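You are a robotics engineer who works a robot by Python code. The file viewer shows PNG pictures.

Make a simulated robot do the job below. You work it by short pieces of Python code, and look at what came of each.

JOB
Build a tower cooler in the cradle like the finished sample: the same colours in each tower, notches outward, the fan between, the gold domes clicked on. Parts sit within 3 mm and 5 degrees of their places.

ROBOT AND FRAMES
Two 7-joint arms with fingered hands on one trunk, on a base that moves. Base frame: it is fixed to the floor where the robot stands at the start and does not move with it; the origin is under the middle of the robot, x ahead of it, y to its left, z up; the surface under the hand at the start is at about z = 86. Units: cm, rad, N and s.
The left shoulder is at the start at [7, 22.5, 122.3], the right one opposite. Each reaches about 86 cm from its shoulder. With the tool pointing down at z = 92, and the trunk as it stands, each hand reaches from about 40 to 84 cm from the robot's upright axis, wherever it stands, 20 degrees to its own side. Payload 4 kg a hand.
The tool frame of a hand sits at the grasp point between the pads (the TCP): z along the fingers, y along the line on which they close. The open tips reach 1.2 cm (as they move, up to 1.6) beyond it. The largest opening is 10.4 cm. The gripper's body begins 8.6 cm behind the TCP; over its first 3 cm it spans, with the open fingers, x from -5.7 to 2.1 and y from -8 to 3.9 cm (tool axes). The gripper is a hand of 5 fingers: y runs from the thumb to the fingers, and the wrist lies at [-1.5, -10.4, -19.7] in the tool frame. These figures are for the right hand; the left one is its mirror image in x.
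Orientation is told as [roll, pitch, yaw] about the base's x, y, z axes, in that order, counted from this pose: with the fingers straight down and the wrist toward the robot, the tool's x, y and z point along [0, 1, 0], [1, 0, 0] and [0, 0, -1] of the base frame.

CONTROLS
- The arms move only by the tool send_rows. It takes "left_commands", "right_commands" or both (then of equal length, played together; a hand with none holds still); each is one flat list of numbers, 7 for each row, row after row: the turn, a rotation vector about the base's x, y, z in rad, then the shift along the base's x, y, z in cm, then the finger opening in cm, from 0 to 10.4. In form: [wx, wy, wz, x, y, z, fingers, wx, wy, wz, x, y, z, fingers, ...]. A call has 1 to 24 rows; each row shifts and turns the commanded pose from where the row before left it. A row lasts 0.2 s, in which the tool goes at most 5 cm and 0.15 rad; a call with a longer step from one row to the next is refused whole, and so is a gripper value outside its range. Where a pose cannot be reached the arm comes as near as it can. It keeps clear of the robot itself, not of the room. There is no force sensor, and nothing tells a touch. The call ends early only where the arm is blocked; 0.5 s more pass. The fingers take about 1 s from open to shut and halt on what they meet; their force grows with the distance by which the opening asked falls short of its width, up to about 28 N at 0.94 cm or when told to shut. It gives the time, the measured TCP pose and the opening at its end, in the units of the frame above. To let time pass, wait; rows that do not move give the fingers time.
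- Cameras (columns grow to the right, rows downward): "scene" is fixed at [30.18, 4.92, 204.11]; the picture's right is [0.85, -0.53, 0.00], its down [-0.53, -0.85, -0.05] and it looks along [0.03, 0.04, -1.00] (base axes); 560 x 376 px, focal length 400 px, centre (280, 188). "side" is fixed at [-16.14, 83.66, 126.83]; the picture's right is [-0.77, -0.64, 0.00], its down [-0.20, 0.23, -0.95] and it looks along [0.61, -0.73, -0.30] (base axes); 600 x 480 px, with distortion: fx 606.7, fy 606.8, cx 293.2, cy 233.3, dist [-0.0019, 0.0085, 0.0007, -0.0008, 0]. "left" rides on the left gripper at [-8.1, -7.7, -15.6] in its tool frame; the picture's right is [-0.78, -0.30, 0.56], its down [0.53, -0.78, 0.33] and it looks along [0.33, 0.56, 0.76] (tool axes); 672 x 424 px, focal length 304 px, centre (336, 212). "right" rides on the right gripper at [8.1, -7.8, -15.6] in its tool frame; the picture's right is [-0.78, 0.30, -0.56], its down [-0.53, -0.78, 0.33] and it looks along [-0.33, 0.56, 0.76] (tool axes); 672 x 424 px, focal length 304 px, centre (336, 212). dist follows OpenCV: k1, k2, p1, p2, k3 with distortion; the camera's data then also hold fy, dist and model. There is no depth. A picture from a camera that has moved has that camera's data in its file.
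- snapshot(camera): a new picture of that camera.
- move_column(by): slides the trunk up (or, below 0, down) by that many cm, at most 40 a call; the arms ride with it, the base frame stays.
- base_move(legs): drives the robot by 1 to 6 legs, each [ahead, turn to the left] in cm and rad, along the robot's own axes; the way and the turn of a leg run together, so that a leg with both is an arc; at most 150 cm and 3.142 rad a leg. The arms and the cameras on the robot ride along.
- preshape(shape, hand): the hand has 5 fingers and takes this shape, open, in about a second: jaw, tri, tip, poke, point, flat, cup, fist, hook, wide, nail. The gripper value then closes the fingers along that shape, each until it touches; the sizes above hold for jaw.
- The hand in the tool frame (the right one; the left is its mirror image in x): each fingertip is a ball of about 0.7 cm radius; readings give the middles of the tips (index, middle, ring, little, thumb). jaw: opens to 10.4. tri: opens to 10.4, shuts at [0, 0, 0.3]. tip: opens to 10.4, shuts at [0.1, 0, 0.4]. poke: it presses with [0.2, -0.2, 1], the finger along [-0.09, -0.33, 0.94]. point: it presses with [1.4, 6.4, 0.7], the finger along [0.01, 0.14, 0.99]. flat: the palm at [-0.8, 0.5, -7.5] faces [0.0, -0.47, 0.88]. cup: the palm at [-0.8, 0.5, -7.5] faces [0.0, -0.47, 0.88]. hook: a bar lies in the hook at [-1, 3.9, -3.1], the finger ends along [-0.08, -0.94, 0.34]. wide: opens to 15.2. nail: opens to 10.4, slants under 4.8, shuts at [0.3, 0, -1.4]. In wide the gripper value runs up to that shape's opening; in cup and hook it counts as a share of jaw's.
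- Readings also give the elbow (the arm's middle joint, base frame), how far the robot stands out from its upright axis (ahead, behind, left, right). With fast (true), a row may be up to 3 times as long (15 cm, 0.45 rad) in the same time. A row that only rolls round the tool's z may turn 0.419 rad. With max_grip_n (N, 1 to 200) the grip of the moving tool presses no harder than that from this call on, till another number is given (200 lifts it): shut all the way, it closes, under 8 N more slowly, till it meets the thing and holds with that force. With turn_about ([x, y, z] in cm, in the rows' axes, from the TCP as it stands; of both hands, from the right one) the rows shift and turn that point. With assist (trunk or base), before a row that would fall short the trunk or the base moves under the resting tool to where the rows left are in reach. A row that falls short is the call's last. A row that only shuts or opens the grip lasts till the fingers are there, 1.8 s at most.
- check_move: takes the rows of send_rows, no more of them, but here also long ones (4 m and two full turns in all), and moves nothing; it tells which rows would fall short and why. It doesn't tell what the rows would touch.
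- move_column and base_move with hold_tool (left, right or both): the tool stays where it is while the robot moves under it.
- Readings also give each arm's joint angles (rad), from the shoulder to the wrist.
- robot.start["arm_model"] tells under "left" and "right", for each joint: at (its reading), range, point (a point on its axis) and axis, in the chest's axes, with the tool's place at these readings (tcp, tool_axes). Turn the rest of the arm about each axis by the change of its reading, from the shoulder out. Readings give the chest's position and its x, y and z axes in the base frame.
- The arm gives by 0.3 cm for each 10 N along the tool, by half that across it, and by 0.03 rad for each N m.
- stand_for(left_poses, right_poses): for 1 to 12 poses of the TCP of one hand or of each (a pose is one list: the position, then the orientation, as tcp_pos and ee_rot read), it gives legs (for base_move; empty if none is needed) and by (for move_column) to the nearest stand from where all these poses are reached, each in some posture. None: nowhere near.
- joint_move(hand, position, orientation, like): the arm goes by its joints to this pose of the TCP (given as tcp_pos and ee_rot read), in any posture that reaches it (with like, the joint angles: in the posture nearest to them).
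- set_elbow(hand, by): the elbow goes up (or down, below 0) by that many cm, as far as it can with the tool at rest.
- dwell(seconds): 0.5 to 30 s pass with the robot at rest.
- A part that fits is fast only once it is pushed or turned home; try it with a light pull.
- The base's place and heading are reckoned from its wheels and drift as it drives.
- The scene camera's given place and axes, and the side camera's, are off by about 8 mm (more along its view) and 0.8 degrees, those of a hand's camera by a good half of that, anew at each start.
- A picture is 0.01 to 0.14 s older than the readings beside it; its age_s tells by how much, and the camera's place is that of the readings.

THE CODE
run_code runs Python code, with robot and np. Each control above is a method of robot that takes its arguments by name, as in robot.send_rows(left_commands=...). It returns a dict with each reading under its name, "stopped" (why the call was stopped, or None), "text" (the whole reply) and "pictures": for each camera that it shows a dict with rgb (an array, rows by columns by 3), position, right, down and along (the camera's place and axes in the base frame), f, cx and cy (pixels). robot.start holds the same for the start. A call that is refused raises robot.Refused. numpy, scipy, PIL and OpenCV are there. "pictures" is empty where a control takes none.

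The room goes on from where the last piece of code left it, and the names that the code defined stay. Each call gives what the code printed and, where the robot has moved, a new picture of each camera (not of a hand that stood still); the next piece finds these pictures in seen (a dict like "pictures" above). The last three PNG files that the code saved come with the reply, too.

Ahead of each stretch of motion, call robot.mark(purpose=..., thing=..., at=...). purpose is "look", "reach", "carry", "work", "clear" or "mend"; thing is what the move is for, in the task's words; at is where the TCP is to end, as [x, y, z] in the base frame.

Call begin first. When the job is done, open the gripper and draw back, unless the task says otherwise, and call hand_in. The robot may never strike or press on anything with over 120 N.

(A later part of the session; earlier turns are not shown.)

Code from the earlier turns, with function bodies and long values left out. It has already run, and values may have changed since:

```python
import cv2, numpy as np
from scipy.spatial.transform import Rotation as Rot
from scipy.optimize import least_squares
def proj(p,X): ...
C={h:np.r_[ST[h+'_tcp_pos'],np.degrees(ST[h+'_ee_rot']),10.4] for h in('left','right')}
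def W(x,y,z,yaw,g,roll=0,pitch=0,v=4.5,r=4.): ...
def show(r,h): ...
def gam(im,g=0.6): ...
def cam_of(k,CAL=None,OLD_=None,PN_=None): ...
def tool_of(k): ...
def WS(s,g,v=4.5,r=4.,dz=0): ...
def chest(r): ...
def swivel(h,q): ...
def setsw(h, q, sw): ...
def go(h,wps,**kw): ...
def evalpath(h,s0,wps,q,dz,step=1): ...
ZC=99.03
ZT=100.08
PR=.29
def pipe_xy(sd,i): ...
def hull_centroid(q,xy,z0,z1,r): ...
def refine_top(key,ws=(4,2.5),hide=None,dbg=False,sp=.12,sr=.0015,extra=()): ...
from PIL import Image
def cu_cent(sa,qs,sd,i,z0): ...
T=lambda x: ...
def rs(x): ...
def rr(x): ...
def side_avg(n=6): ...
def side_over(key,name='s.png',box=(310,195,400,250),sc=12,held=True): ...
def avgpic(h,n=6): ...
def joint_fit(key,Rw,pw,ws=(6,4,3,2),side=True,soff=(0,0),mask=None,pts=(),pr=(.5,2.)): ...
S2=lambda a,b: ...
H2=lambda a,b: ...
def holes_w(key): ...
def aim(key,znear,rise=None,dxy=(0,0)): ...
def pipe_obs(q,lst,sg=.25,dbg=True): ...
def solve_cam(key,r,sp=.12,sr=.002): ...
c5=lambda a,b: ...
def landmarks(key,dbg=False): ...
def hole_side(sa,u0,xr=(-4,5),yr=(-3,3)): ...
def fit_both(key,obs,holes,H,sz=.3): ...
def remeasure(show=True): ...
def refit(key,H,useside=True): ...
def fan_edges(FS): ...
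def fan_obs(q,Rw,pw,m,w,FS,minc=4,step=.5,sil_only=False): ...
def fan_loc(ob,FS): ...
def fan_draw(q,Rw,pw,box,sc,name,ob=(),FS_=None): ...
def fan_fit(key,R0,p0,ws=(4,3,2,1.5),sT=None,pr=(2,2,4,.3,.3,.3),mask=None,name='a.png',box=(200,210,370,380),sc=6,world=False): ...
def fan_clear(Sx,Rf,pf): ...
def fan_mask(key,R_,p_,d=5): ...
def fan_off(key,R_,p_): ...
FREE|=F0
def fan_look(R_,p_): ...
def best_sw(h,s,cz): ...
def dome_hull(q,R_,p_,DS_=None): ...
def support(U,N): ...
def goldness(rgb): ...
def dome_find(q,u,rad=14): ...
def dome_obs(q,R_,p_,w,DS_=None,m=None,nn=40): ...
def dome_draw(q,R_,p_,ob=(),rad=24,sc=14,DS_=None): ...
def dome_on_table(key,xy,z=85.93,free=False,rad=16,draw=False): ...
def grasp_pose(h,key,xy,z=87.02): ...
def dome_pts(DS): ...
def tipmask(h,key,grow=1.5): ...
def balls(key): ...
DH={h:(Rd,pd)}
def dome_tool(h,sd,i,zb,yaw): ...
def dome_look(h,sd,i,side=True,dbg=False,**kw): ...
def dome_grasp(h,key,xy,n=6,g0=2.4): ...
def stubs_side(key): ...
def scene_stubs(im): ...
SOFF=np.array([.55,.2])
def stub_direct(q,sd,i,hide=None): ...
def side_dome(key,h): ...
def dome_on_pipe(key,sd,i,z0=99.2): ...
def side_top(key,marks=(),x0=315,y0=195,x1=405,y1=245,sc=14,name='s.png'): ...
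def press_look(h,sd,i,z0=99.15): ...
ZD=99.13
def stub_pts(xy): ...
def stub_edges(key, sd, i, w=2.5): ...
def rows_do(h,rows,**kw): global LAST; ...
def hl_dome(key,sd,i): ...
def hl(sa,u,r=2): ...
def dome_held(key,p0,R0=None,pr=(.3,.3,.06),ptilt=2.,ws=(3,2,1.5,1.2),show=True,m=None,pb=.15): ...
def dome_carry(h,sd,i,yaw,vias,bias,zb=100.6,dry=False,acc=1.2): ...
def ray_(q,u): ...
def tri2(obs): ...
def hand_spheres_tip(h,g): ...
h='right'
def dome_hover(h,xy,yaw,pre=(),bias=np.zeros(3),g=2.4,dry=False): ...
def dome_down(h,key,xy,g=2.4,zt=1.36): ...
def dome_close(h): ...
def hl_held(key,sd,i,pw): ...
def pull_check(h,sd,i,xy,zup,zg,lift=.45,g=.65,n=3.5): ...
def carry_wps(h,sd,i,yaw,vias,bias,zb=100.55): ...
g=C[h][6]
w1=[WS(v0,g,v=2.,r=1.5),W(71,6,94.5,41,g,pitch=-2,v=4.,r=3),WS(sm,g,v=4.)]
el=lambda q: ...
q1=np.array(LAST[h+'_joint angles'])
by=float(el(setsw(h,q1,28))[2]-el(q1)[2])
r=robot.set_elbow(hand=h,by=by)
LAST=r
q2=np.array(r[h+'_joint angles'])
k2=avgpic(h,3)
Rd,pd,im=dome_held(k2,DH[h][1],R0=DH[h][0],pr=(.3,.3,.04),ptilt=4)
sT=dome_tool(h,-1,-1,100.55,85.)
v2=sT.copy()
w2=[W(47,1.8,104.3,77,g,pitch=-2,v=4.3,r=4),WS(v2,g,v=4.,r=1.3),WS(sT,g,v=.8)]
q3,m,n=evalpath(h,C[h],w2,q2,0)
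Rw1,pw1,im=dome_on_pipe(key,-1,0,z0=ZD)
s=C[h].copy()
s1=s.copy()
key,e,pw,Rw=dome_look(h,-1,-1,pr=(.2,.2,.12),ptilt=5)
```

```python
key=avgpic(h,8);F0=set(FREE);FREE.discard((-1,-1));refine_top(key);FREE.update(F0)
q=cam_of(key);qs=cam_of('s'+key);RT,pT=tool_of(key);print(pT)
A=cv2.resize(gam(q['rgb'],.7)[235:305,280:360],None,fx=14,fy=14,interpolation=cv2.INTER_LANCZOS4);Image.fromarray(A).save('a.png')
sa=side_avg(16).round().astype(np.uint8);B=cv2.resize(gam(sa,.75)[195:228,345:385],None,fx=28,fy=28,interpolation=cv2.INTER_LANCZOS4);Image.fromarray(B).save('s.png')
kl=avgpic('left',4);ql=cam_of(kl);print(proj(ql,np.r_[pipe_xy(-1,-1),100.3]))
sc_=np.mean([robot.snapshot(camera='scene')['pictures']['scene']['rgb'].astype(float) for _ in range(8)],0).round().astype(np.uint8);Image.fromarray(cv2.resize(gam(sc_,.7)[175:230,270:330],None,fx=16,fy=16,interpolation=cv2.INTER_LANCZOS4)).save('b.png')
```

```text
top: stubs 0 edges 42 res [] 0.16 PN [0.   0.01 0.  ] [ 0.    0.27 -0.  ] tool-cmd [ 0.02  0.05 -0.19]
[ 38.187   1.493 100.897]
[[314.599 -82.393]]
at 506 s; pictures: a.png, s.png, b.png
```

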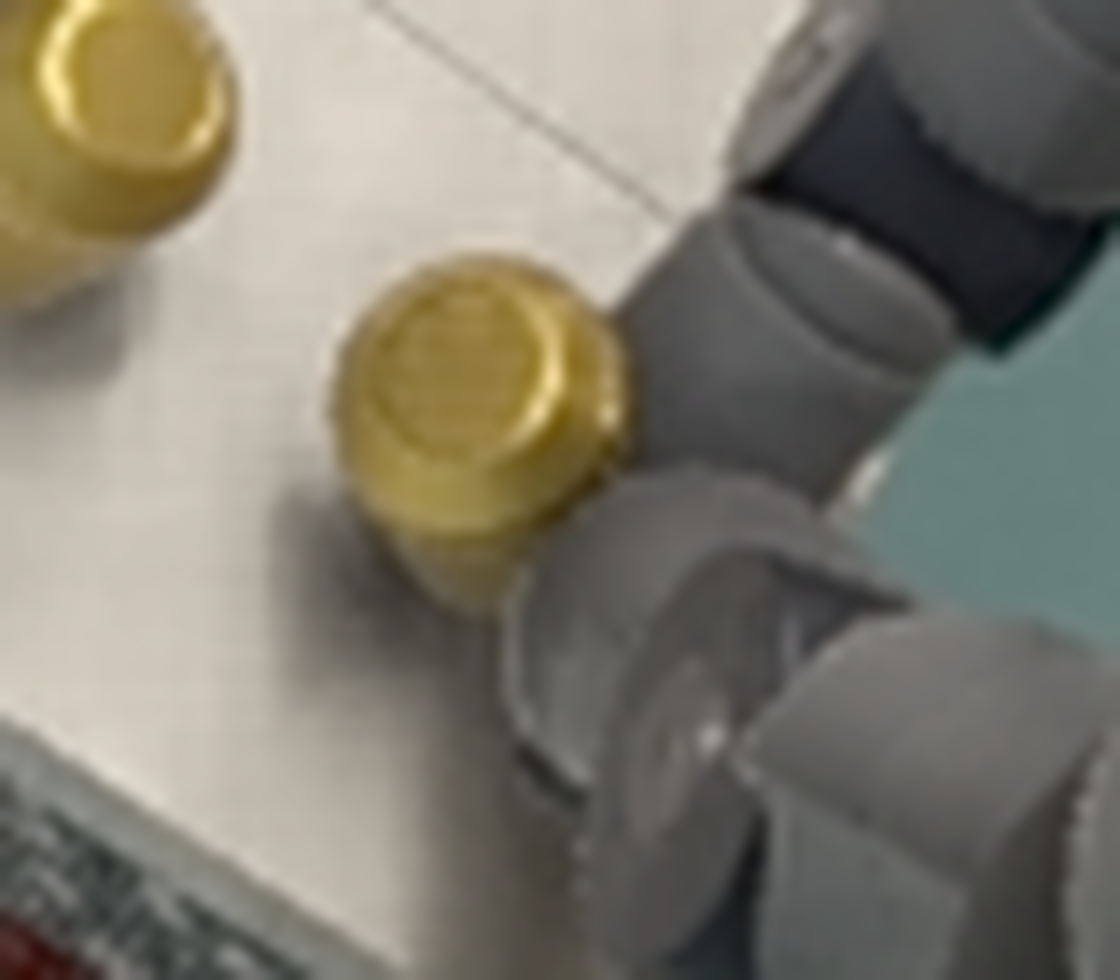

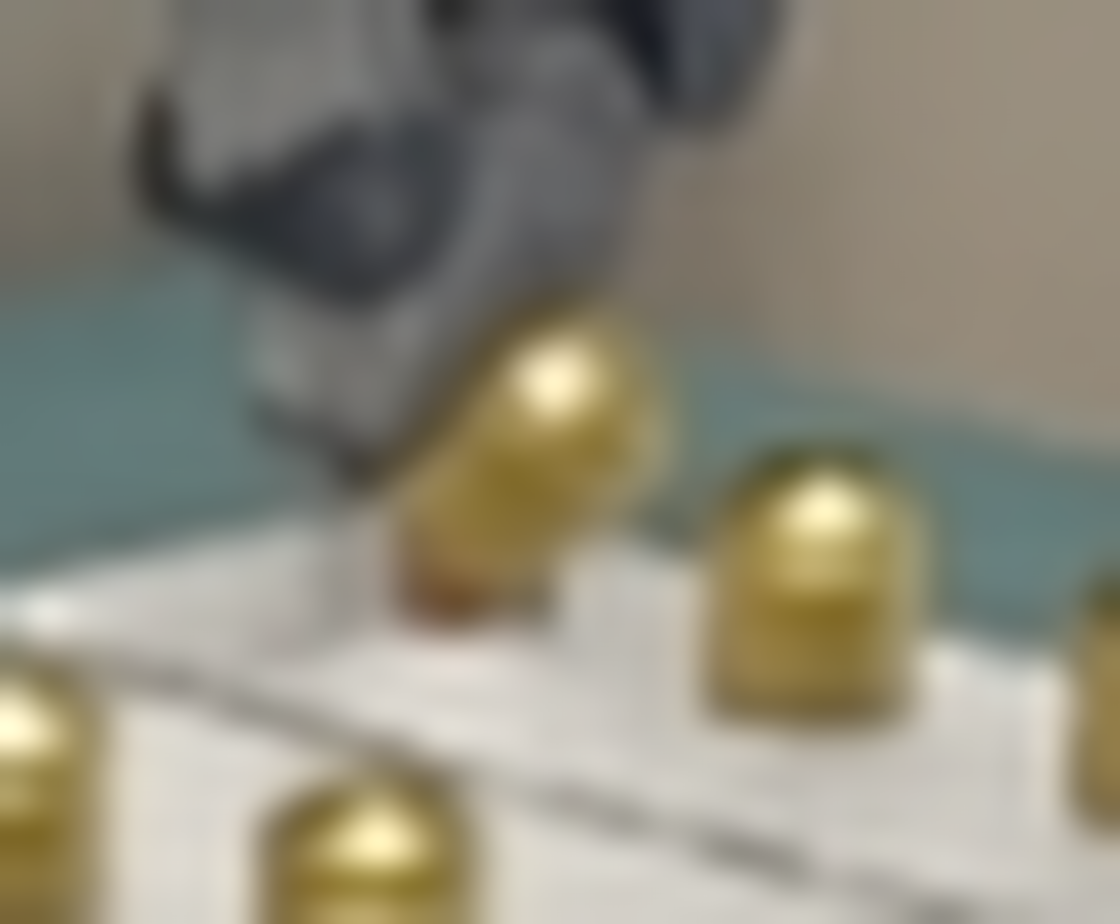

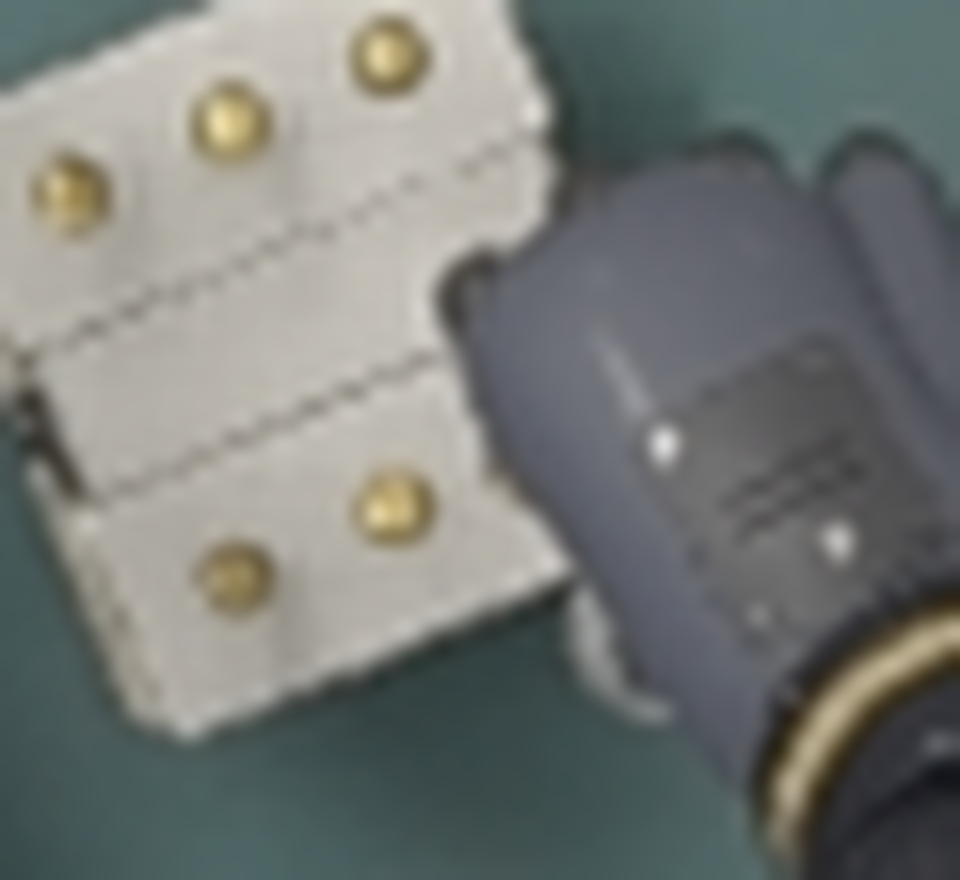

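```python
def Rax(a): 
    a=np.array(a,float);a/=np.linalg.norm(a);v=np.cross([0,0,1.],a);return Rot.from_rotvec(v/max(np.linalg.norm(v),1e-9)*np.arccos(a[2])).as_matrix()
def circ(R_,p_,z,r,n=60): a=np.linspace(0,2*np.pi,n,endpoint=False);return p_+np.c_[r*np.cos(a),r*np.sin(a),np.full(n,z)]@R_.T
# hand picture: the middle of the flat top, the middle of the widest rim; side picture: highlight
pa=lambda u:np.array(u)/14+[280,235];pb=lambda u:np.array(u)/28+[345,195]
# the same marks on the seated neighbour, to calibrate heights
pm=np.r_[pipe_xy(-1,0),ZD];print('neighbour top',(proj(q,pm+[0,0,1.45])[0]-[280,235])*14,'seen (135,70); highlight',(proj(qs,pm+[0,0,1.25])[0]-[345,195])*28,'seen (826,510)')
offs=pb((826,510))-proj(qs,pm+[0,0,1.25])[0];offh=pa((135,70))-proj(q,pm+[0,0,1.45])[0]
def res(x):
    a=np.array([x[3],x[4],1.]);a/=np.linalg.norm(a);p=x[:3]
    return np.r_[(proj(q,p+a*1.45)[0]+offh-pa((462,370)))/.3,(proj(q,p+a*1.1)[0]+offh-pa((482,400)))/.3,(proj(qs,p+a*.9+[0,0,.35])[0]+offs-pb((552,380)))/.3,(proj(qs,p)[0]+offs-[.3,0]-pb((450,535)))/.6,(p[:2]-pipe_xy(-1,-1))/.2]
x=least_squares(res,np.r_[pipe_xy(-1,-1),99.7,-.7,0]).x;a=np.array([x[3],x[4],1.]);a/=np.linalg.norm(a);print(x[:3],x[:2]-pipe_xy(-1,-1),a,np.degrees(np.arccos(a[2])),res(x).round(1))
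def show_fit(R_,p_):
    A2=A.copy();B2=B.copy();Ta=lambda uv:((uv+offh-[280,235])*14).astype(np.int32);Tb=lambda uv:((uv+SOFF*[.6,0]-[345,195])*28).astype(np.int32)
    for z,r in((0,.58),(1.12,.62),(1.45,.36)): cv2.polylines(A2,[Ta(proj(q,circ(R_,p_,z,r)))],True,(255,0,255),1);cv2.polylines(B2,[Tb(proj(qs,circ(R_,p_,z,r)))],True,(255,0,255),1);cv2.polylines(B2,[Tb(proj(qs,circ(np.eye(3),pm,z,r)))],True,(0,255,0),1);cv2.polylines(A2,[Ta(proj(q,circ(np.eye(3),pm,z,r)))],True,(0,255,0),1)
    cv2.polylines(B2,[Tb(hull_centroid(qs,pipe_xy(-1,-1),ZC,ZT,PR)[2])],True,(0,255,255),1);cv2.polylines(A2,[Ta(hull_centroid(q,pipe_xy(-1,-1),ZC,ZT,PR)[2])],True,(0,255,255),1)
    Image.fromarray(A2).save('a.png');Image.fromarray(B2).save('s.png')
show_fit(Rax(a),x[:3]);print('tips world',(pT+np.array(LAST['right_fingertips'])[[0,4]]@RT.T).round(2))
```

```text
neighbour top [139.34  100.058] seen (135,70); highlight [803.452 505.542] seen (826,510)
[37.854  1.576 99.636] [ 0.101 -0.033] [-0.709 -0.093  0.699] 45.662976675572466 [ 0.2  0.1  0.  -0.2  0.8  0.6 -0.3 -0.4  0.5 -0.2]
tips world [[ 38.06   2.02 100.69]
 [ 38.2    0.84 100.84]]
at 506 s; pictures: a.png, s.png
```

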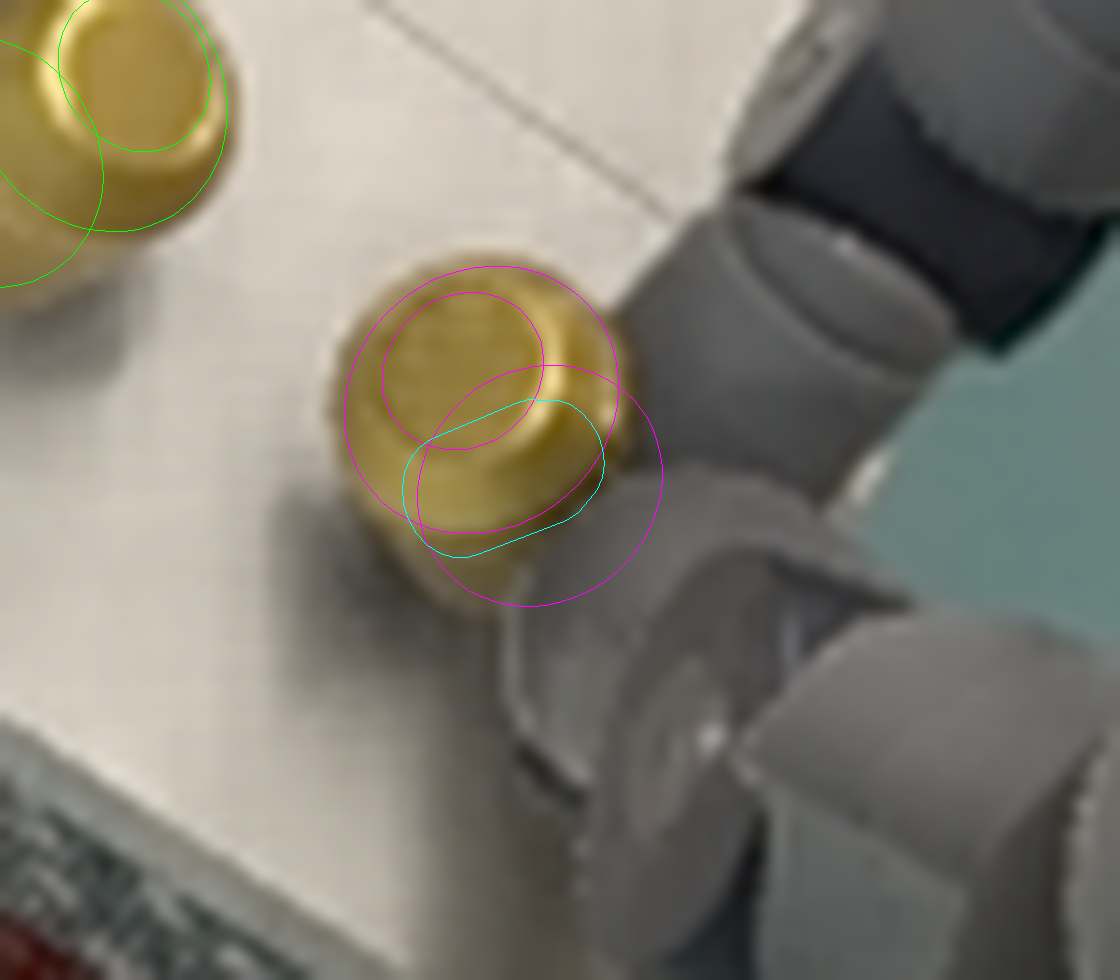

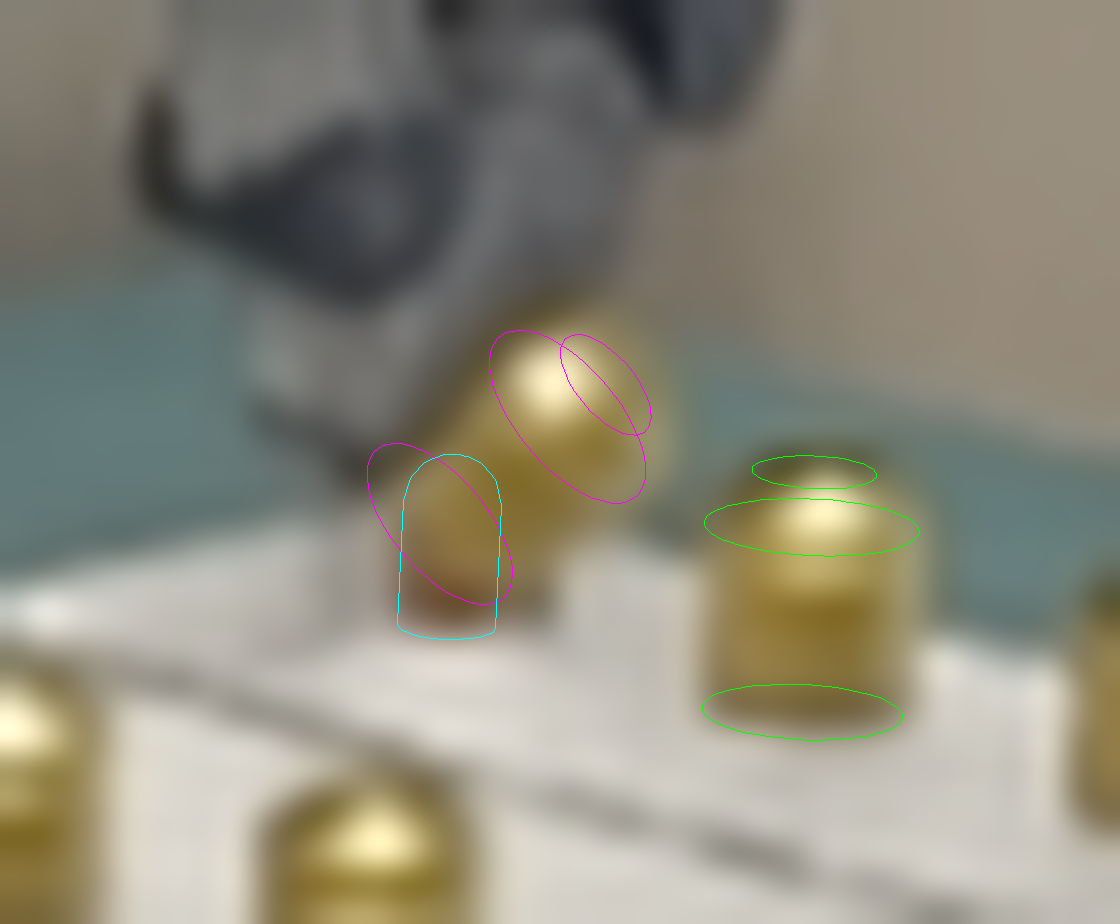

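```python
robot.mark(purpose='mend',thing='gold dome',at=[37.8,1.6,100.9])
rows_do(h,[[0,0,0,0,0,0,1.2],[0,0,0,0,0,0,1.7],[0,0,0,0,0,0,2.2]])
def look_last():
    global q,qs,RT,pT,A,B
    avgpic(h,1);key=avgpic(h,6);F0=set(FREE);FREE.discard((-1,-1));refine_top(key);FREE.update(F0)
    q=cam_of(key);qs=cam_of('s'+key);RT,pT=tool_of(key);print(pT)
    A=cv2.resize(gam(q['rgb'],.7)[235:305,280:360],None,fx=14,fy=14,interpolation=cv2.INTER_LANCZOS4);Image.fromarray(A).save('a.png')
    sa=side_avg(12).round().astype(np.uint8);B=cv2.resize(gam(sa,.75)[195:228,345:385],None,fx=28,fy=28,interpolation=cv2.INTER_LANCZOS4);Image.fromarray(B).save('s.png');return key
key=look_last()
```

```text
t 508.3 stop None right tcp [38.19, 1.37, 100.94] [ 0.   -2.06 85.08] w 2.36 elbow [18.8, -29.93, 107.49] wall 15.7 chest 132.51 err [ 0.02 -0.07 -0.15]
  tips [[0.02, 1.71, 0.36], [-0.05, -1.9, 0.29]]
  top: stubs 0 edges 44 res [] 0.14 PN [ 0.01  0.   -0.  ] [-0.01  0.24  0.02] tool-cmd [-0.05  0.04 -0.2 ]
[ 38.115   1.481 100.888]
at 508 s; pictures: scene, right, side, a.png, s.png
```

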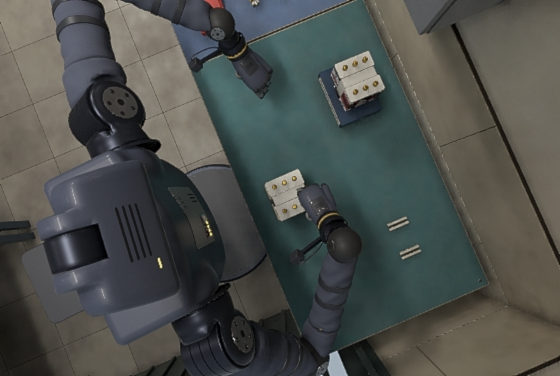

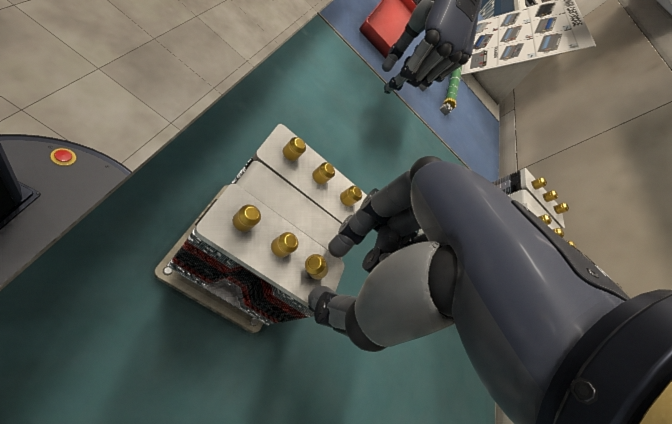

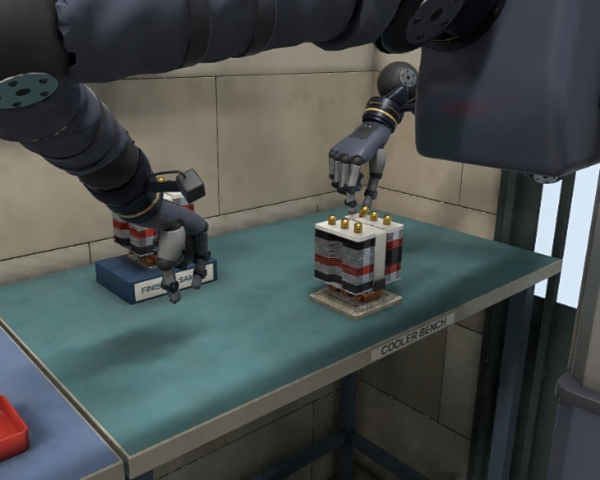

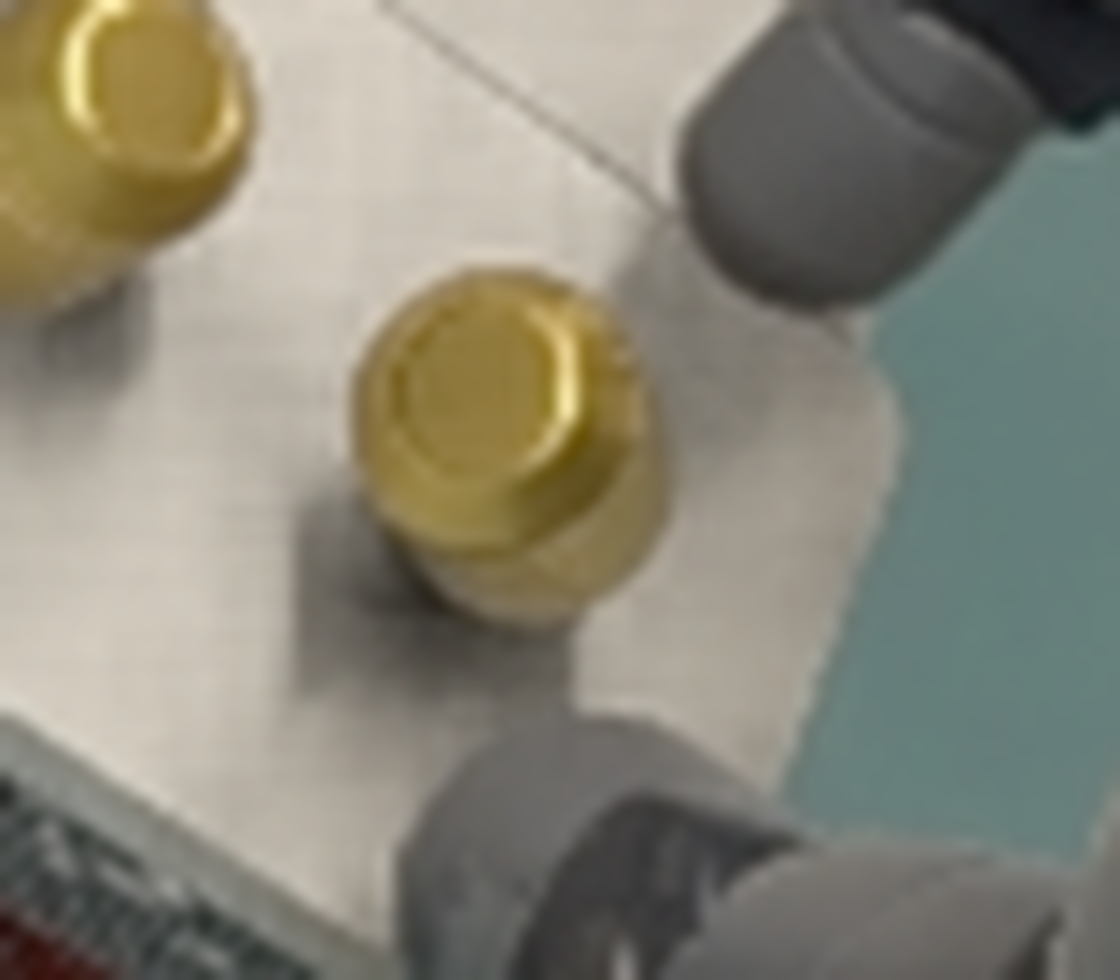

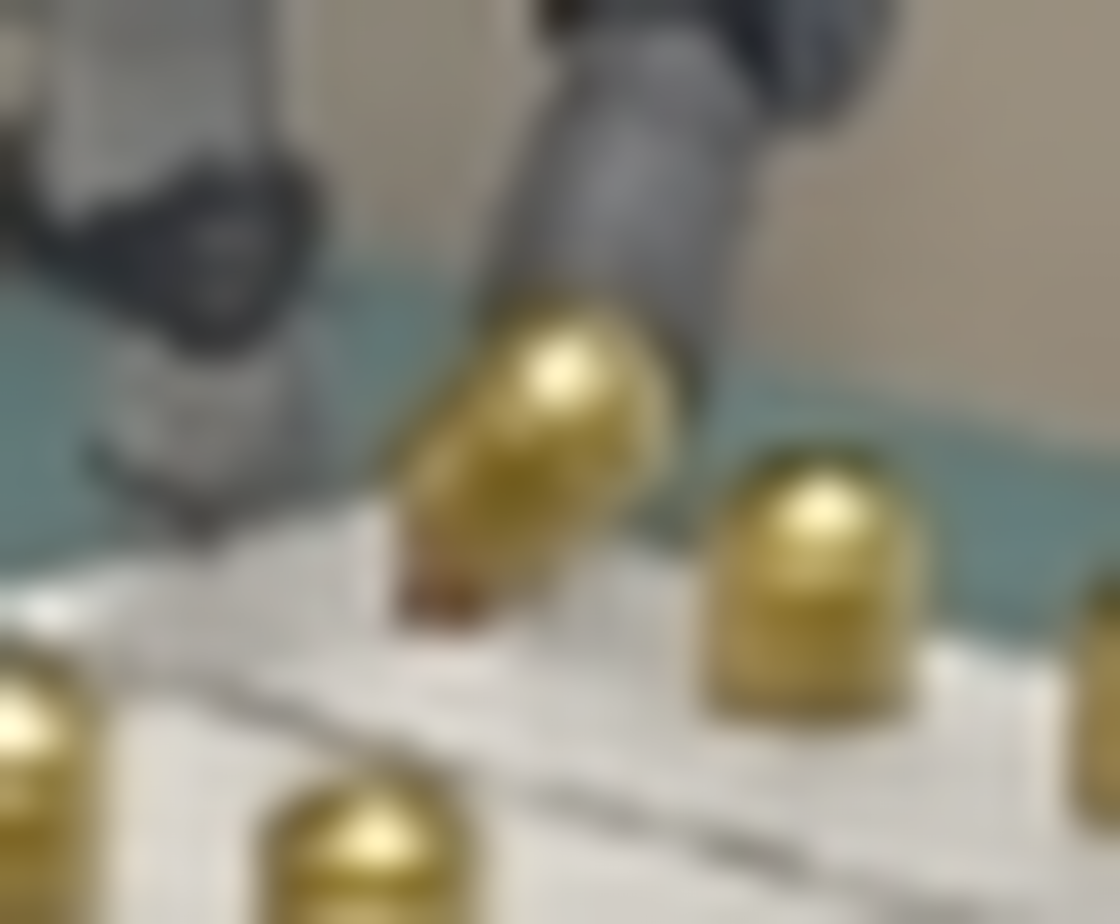

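```python
def fit_tilted(key,x0,use_side=True):
    q=cam_of(key);qs=cam_of('s'+key);x=np.array(x0,float);pm=np.r_[pipe_xy(-1,0),ZD]
    # the seated neighbour gives each camera's small offset
    def off(q_,w):
        d=np.zeros(3)
        for w_ in(w,1.2):
            ob=dome_obs(q_,np.eye(3),pm,w_);N=np.array([o[0] for o in ob]);dd=np.array([o[1] for o in ob]);d=least_squares(lambda d:np.r_[(support(dome_hull(q_,np.eye(3),pm)+d[:2],N)+d[2]-dd)/.3],d,loss='soft_l1').x
        return d
    oh=off(q,2);os_=off(qs,1.5);T=lambda x:(Rax([x[3],x[4],1.]),x[:3])
    for w in(2.5,1.8,1.3,1.2):
        o1=dome_obs(q,*T(x),w);o2=dome_obs(qs,*T(x),min(w,1.3),nn=24);N1,d1=np.array([o[0] for o in o1]),np.array([o[1] for o in o1]);N2,d2=np.array([o[0] for o in o2]),np.array([o[1] for o in o2])
        f=lambda x:np.r_[(support(dome_hull(q,*T(x))+oh[:2],N1)+oh[2]-d1)/.35,(support(dome_hull(qs,*T(x))+os_[:2],N2)+os_[2]-d2)/.4*use_side,(x[:2]-pipe_xy(-1,-1))/.15]
        x=least_squares(f,x,loss='soft_l1').x
    R_,p_=T(x);a=R_[:,2];print('  offs',oh.round(2),os_.round(2),len(o1),len(o2),'mouth',p_.round(2),(p_[:2]-pipe_xy(-1,-1)).round(2),'axis',a.round(2),'tilt %.0f'%np.degrees(np.arccos(a[2])))
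    A2=A.copy();B2=B.copy();Ta=lambda uv:((uv+oh[:2]-[280,235])*14).astype(np.int32);Tb=lambda uv:((uv+os_[:2]-[345,195])*28).astype(np.int32)
    for z,r in((0,.62),(1.12,.62),(1.42,.34)): cv2.polylines(A2,[Ta(proj(q,circ(R_,p_,z,r)))],True,(255,0,255),1);cv2.polylines(B2,[Tb(proj(qs,circ(R_,p_,z,r)))],True,(255,0,255),1)
    cv2.polylines(B2,[Tb(hull_centroid(qs,pipe_xy(-1,-1),ZC,ZT,PR)[2])],True,(0,255,255),1)
    Image.fromarray(A2).save('a.png');Image.fromarray(B2).save('s.png');return x,a
xt,a=fit_tilted(key,[37.78,1.58,99.72,-1.,-.12])
pg=xt[:3]+a*.85;print('grip point',pg,'in tool',RT.T@(pg-pT))
```

```text
offs [ 0.2  -1.57 -0.3 ] [ 0.58 -0.42 -0.72] 38 24 mouth [37.72  1.56 99.64] [-0.03 -0.05] axis [-0.66 -0.09  0.74] tilt 42
grip point [ 37.156   1.48  100.267] in tool [ 0.956 -0.105  0.616]
at 508 s; pictures: a.png, s.png
```

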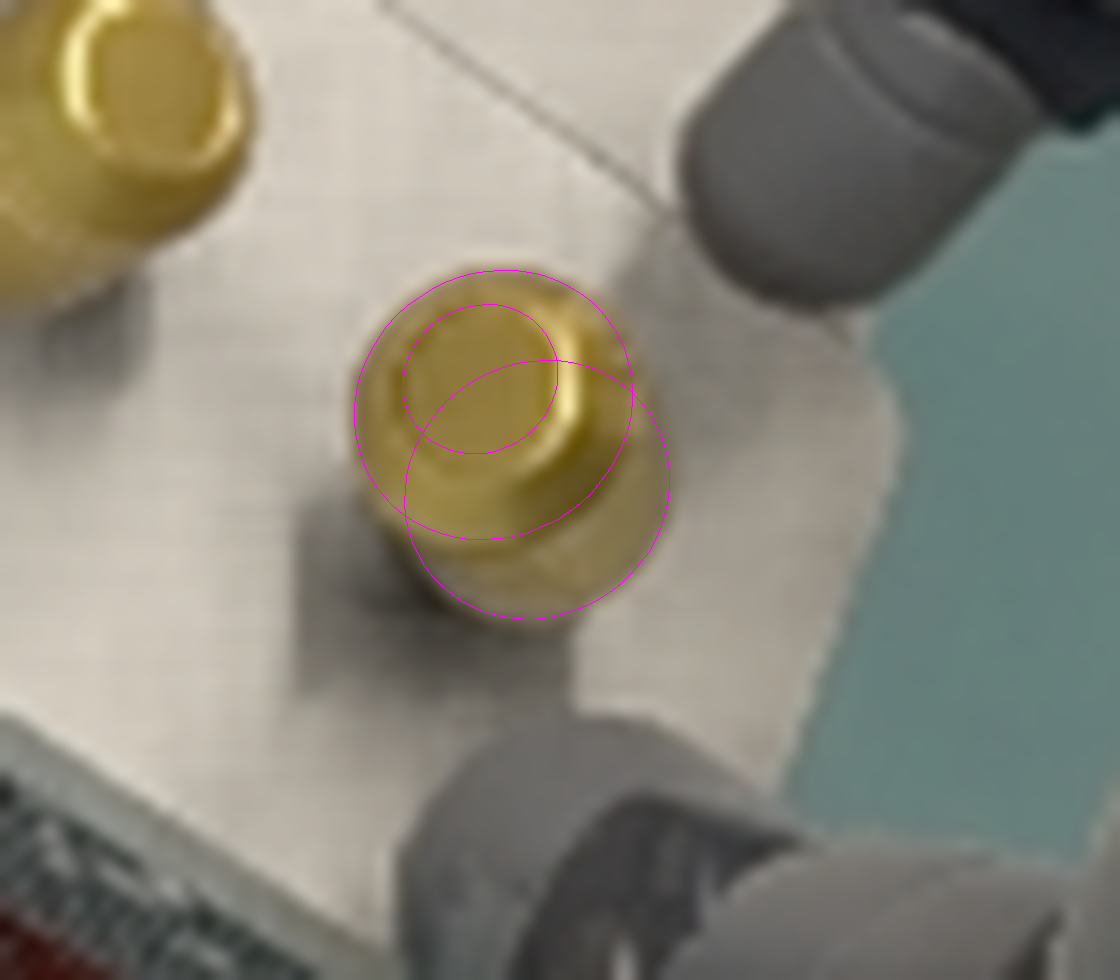

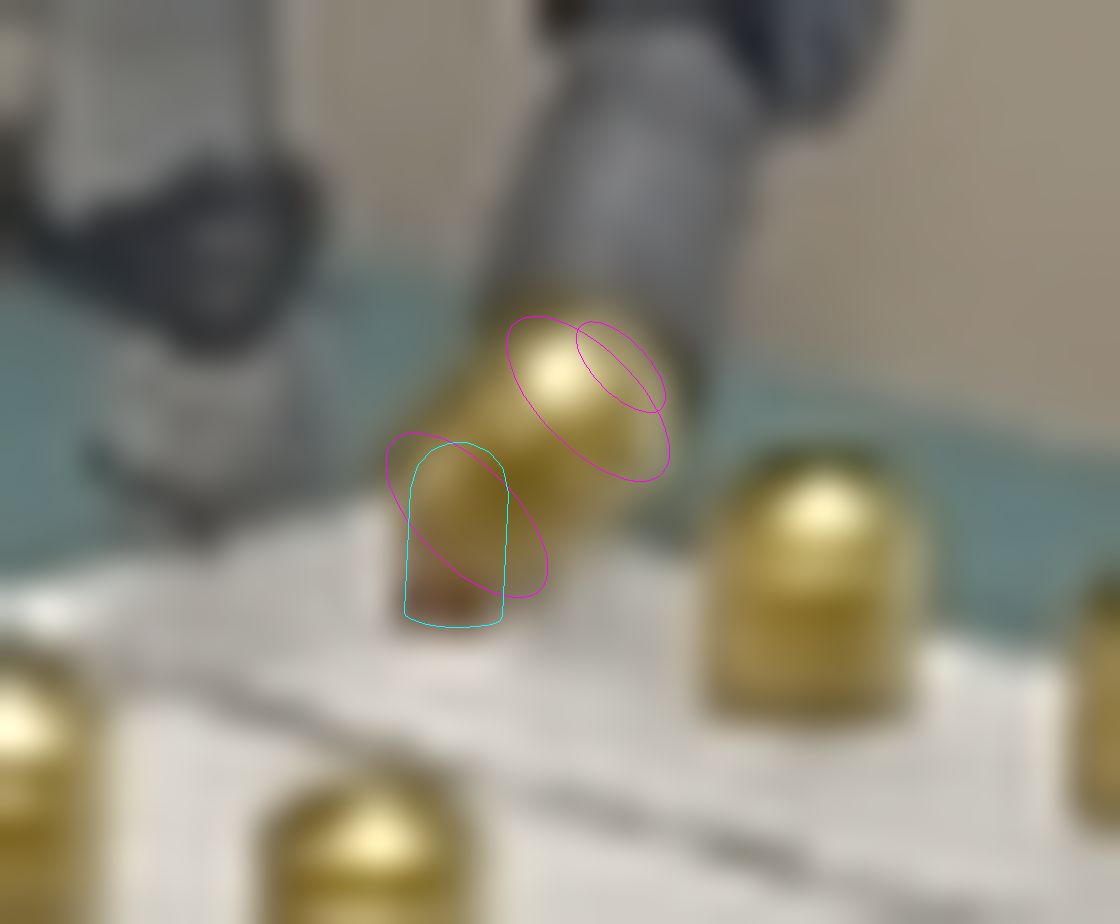

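```python
s=C[h].copy();s[:3]+=[-.95,.08,-.2]
go(h,[WS(s,2.2,v=.4)],acc=.4)
key=look_last();xt,a=fit_tilted(key,xt);pg=xt[:3]+a*.85;print('grip point',pg,'in tool',RT.T@(pg-pT),np.array(LAST['right_fingertips'])[[0,4]])
```

```text
t 509.2 stop None right tcp [37.1, 1.54, 100.76] [ 0.   -2.06 85.08] w 2.38 elbow [17.77, -29.66, 107.18] wall 15.8 chest 132.51 err [-0.12  0.02 -0.13]
  top: stubs 0 edges 29 res [] 0.27 PN [ 0.    0.01 -0.02] [0.03 0.03 0.01] tool-cmd [-0.04  0.11 -0.21]
[ 37.179   1.634 100.684]
  offs [-0.04 -1.25 -0.36] [ 0.54 -0.48 -0.71] 40 17 mouth [37.73  1.56 99.65] [-0.02 -0.04] axis [-0.69 -0.12  0.71] tilt 45
grip point [ 37.147   1.461 100.25 ] in tool [ 0.018 -0.19   0.428] [[ 0.02  1.71  0.36]
 [-0.05 -1.9   0.29]]
at 509 s; pictures: scene, right, side, a.png, s.png
```

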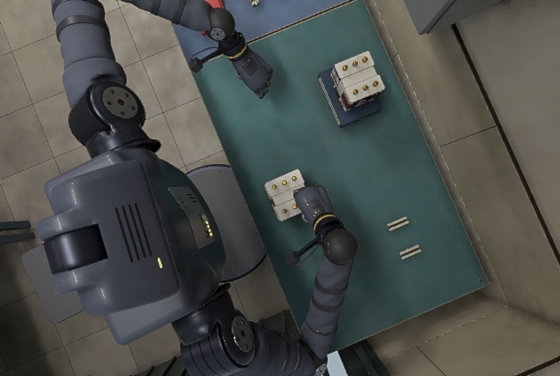

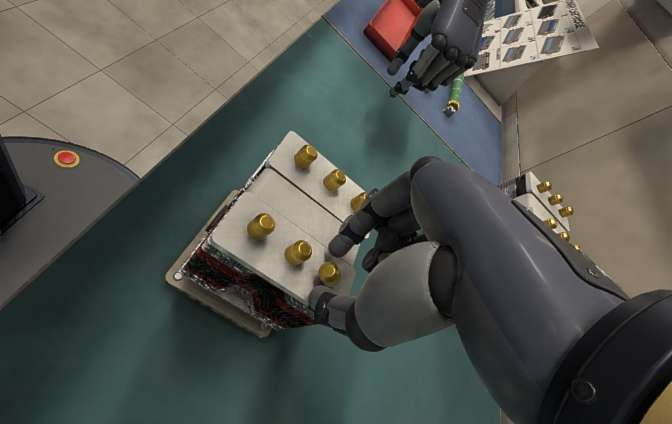

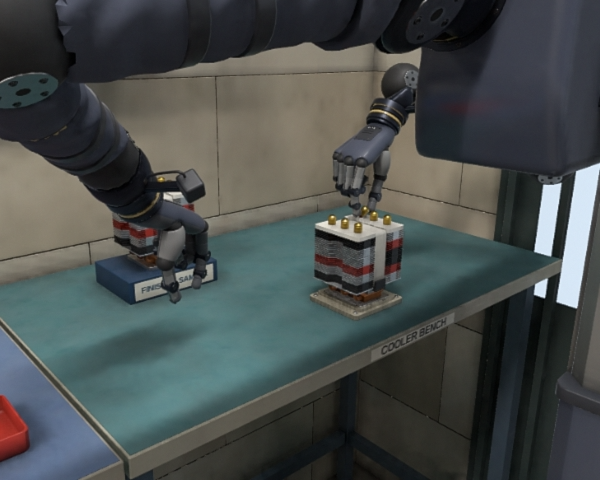

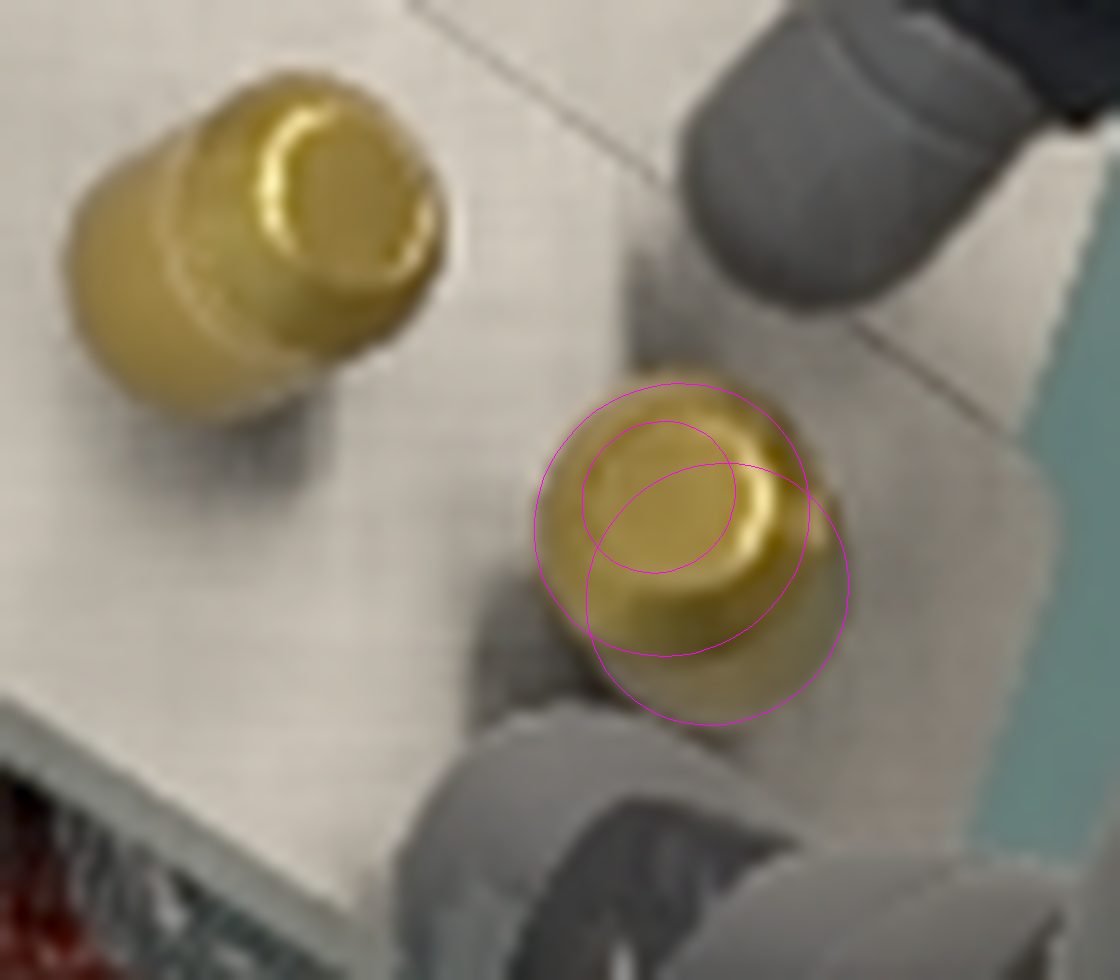

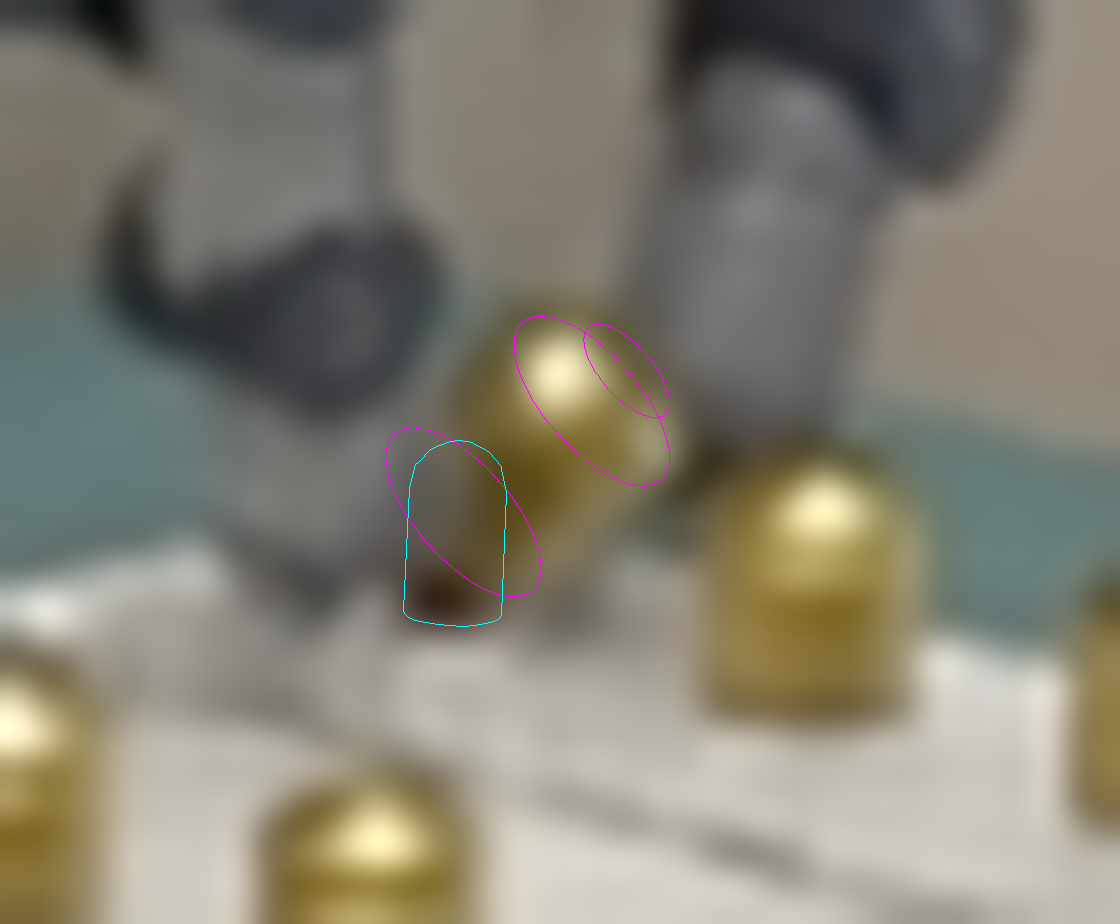

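```python
rows_do(h,[[0,0,0,0,0,0,.6],[0,0,0,0,0,0,.6]],max_grip_n=4)
key=look_last();xt,a=fit_tilted(key,xt);pg=xt[:3]+a*.85;print('grip point',pg,'in tool',RT.T@(pg-pT))
```

```text
t 510.7 stop None right tcp [37.11, 1.54, 100.77] [ 0.   -2.06 85.08] w 1.22 elbow [17.77, -29.66, 107.18] wall 15.8 chest 132.51 err [-0.11  0.02 -0.12]
  tips [[0.05, 1.08, 0.36], [0.01, -1.14, 0.19]]
  top: stubs 0 edges 28 res [] 0.21 PN [ 0. -0. -0.] [0.04 0.05 0.  ] tool-cmd [-0.03  0.13 -0.21]
[ 37.191   1.65  100.684]
  offs [ 0.04 -1.32 -0.38] [ 0.55 -0.49 -0.75] 27 15 mouth [37.64  1.61 99.82] [-0.11 -0.  ] axis [-0.68 -0.01  0.74] tilt 43
grip point [ 37.066   1.596 100.443] in tool [ 0.12  -0.073  0.239]
at 511 s; pictures: scene, right, side, a.png, s.png
```

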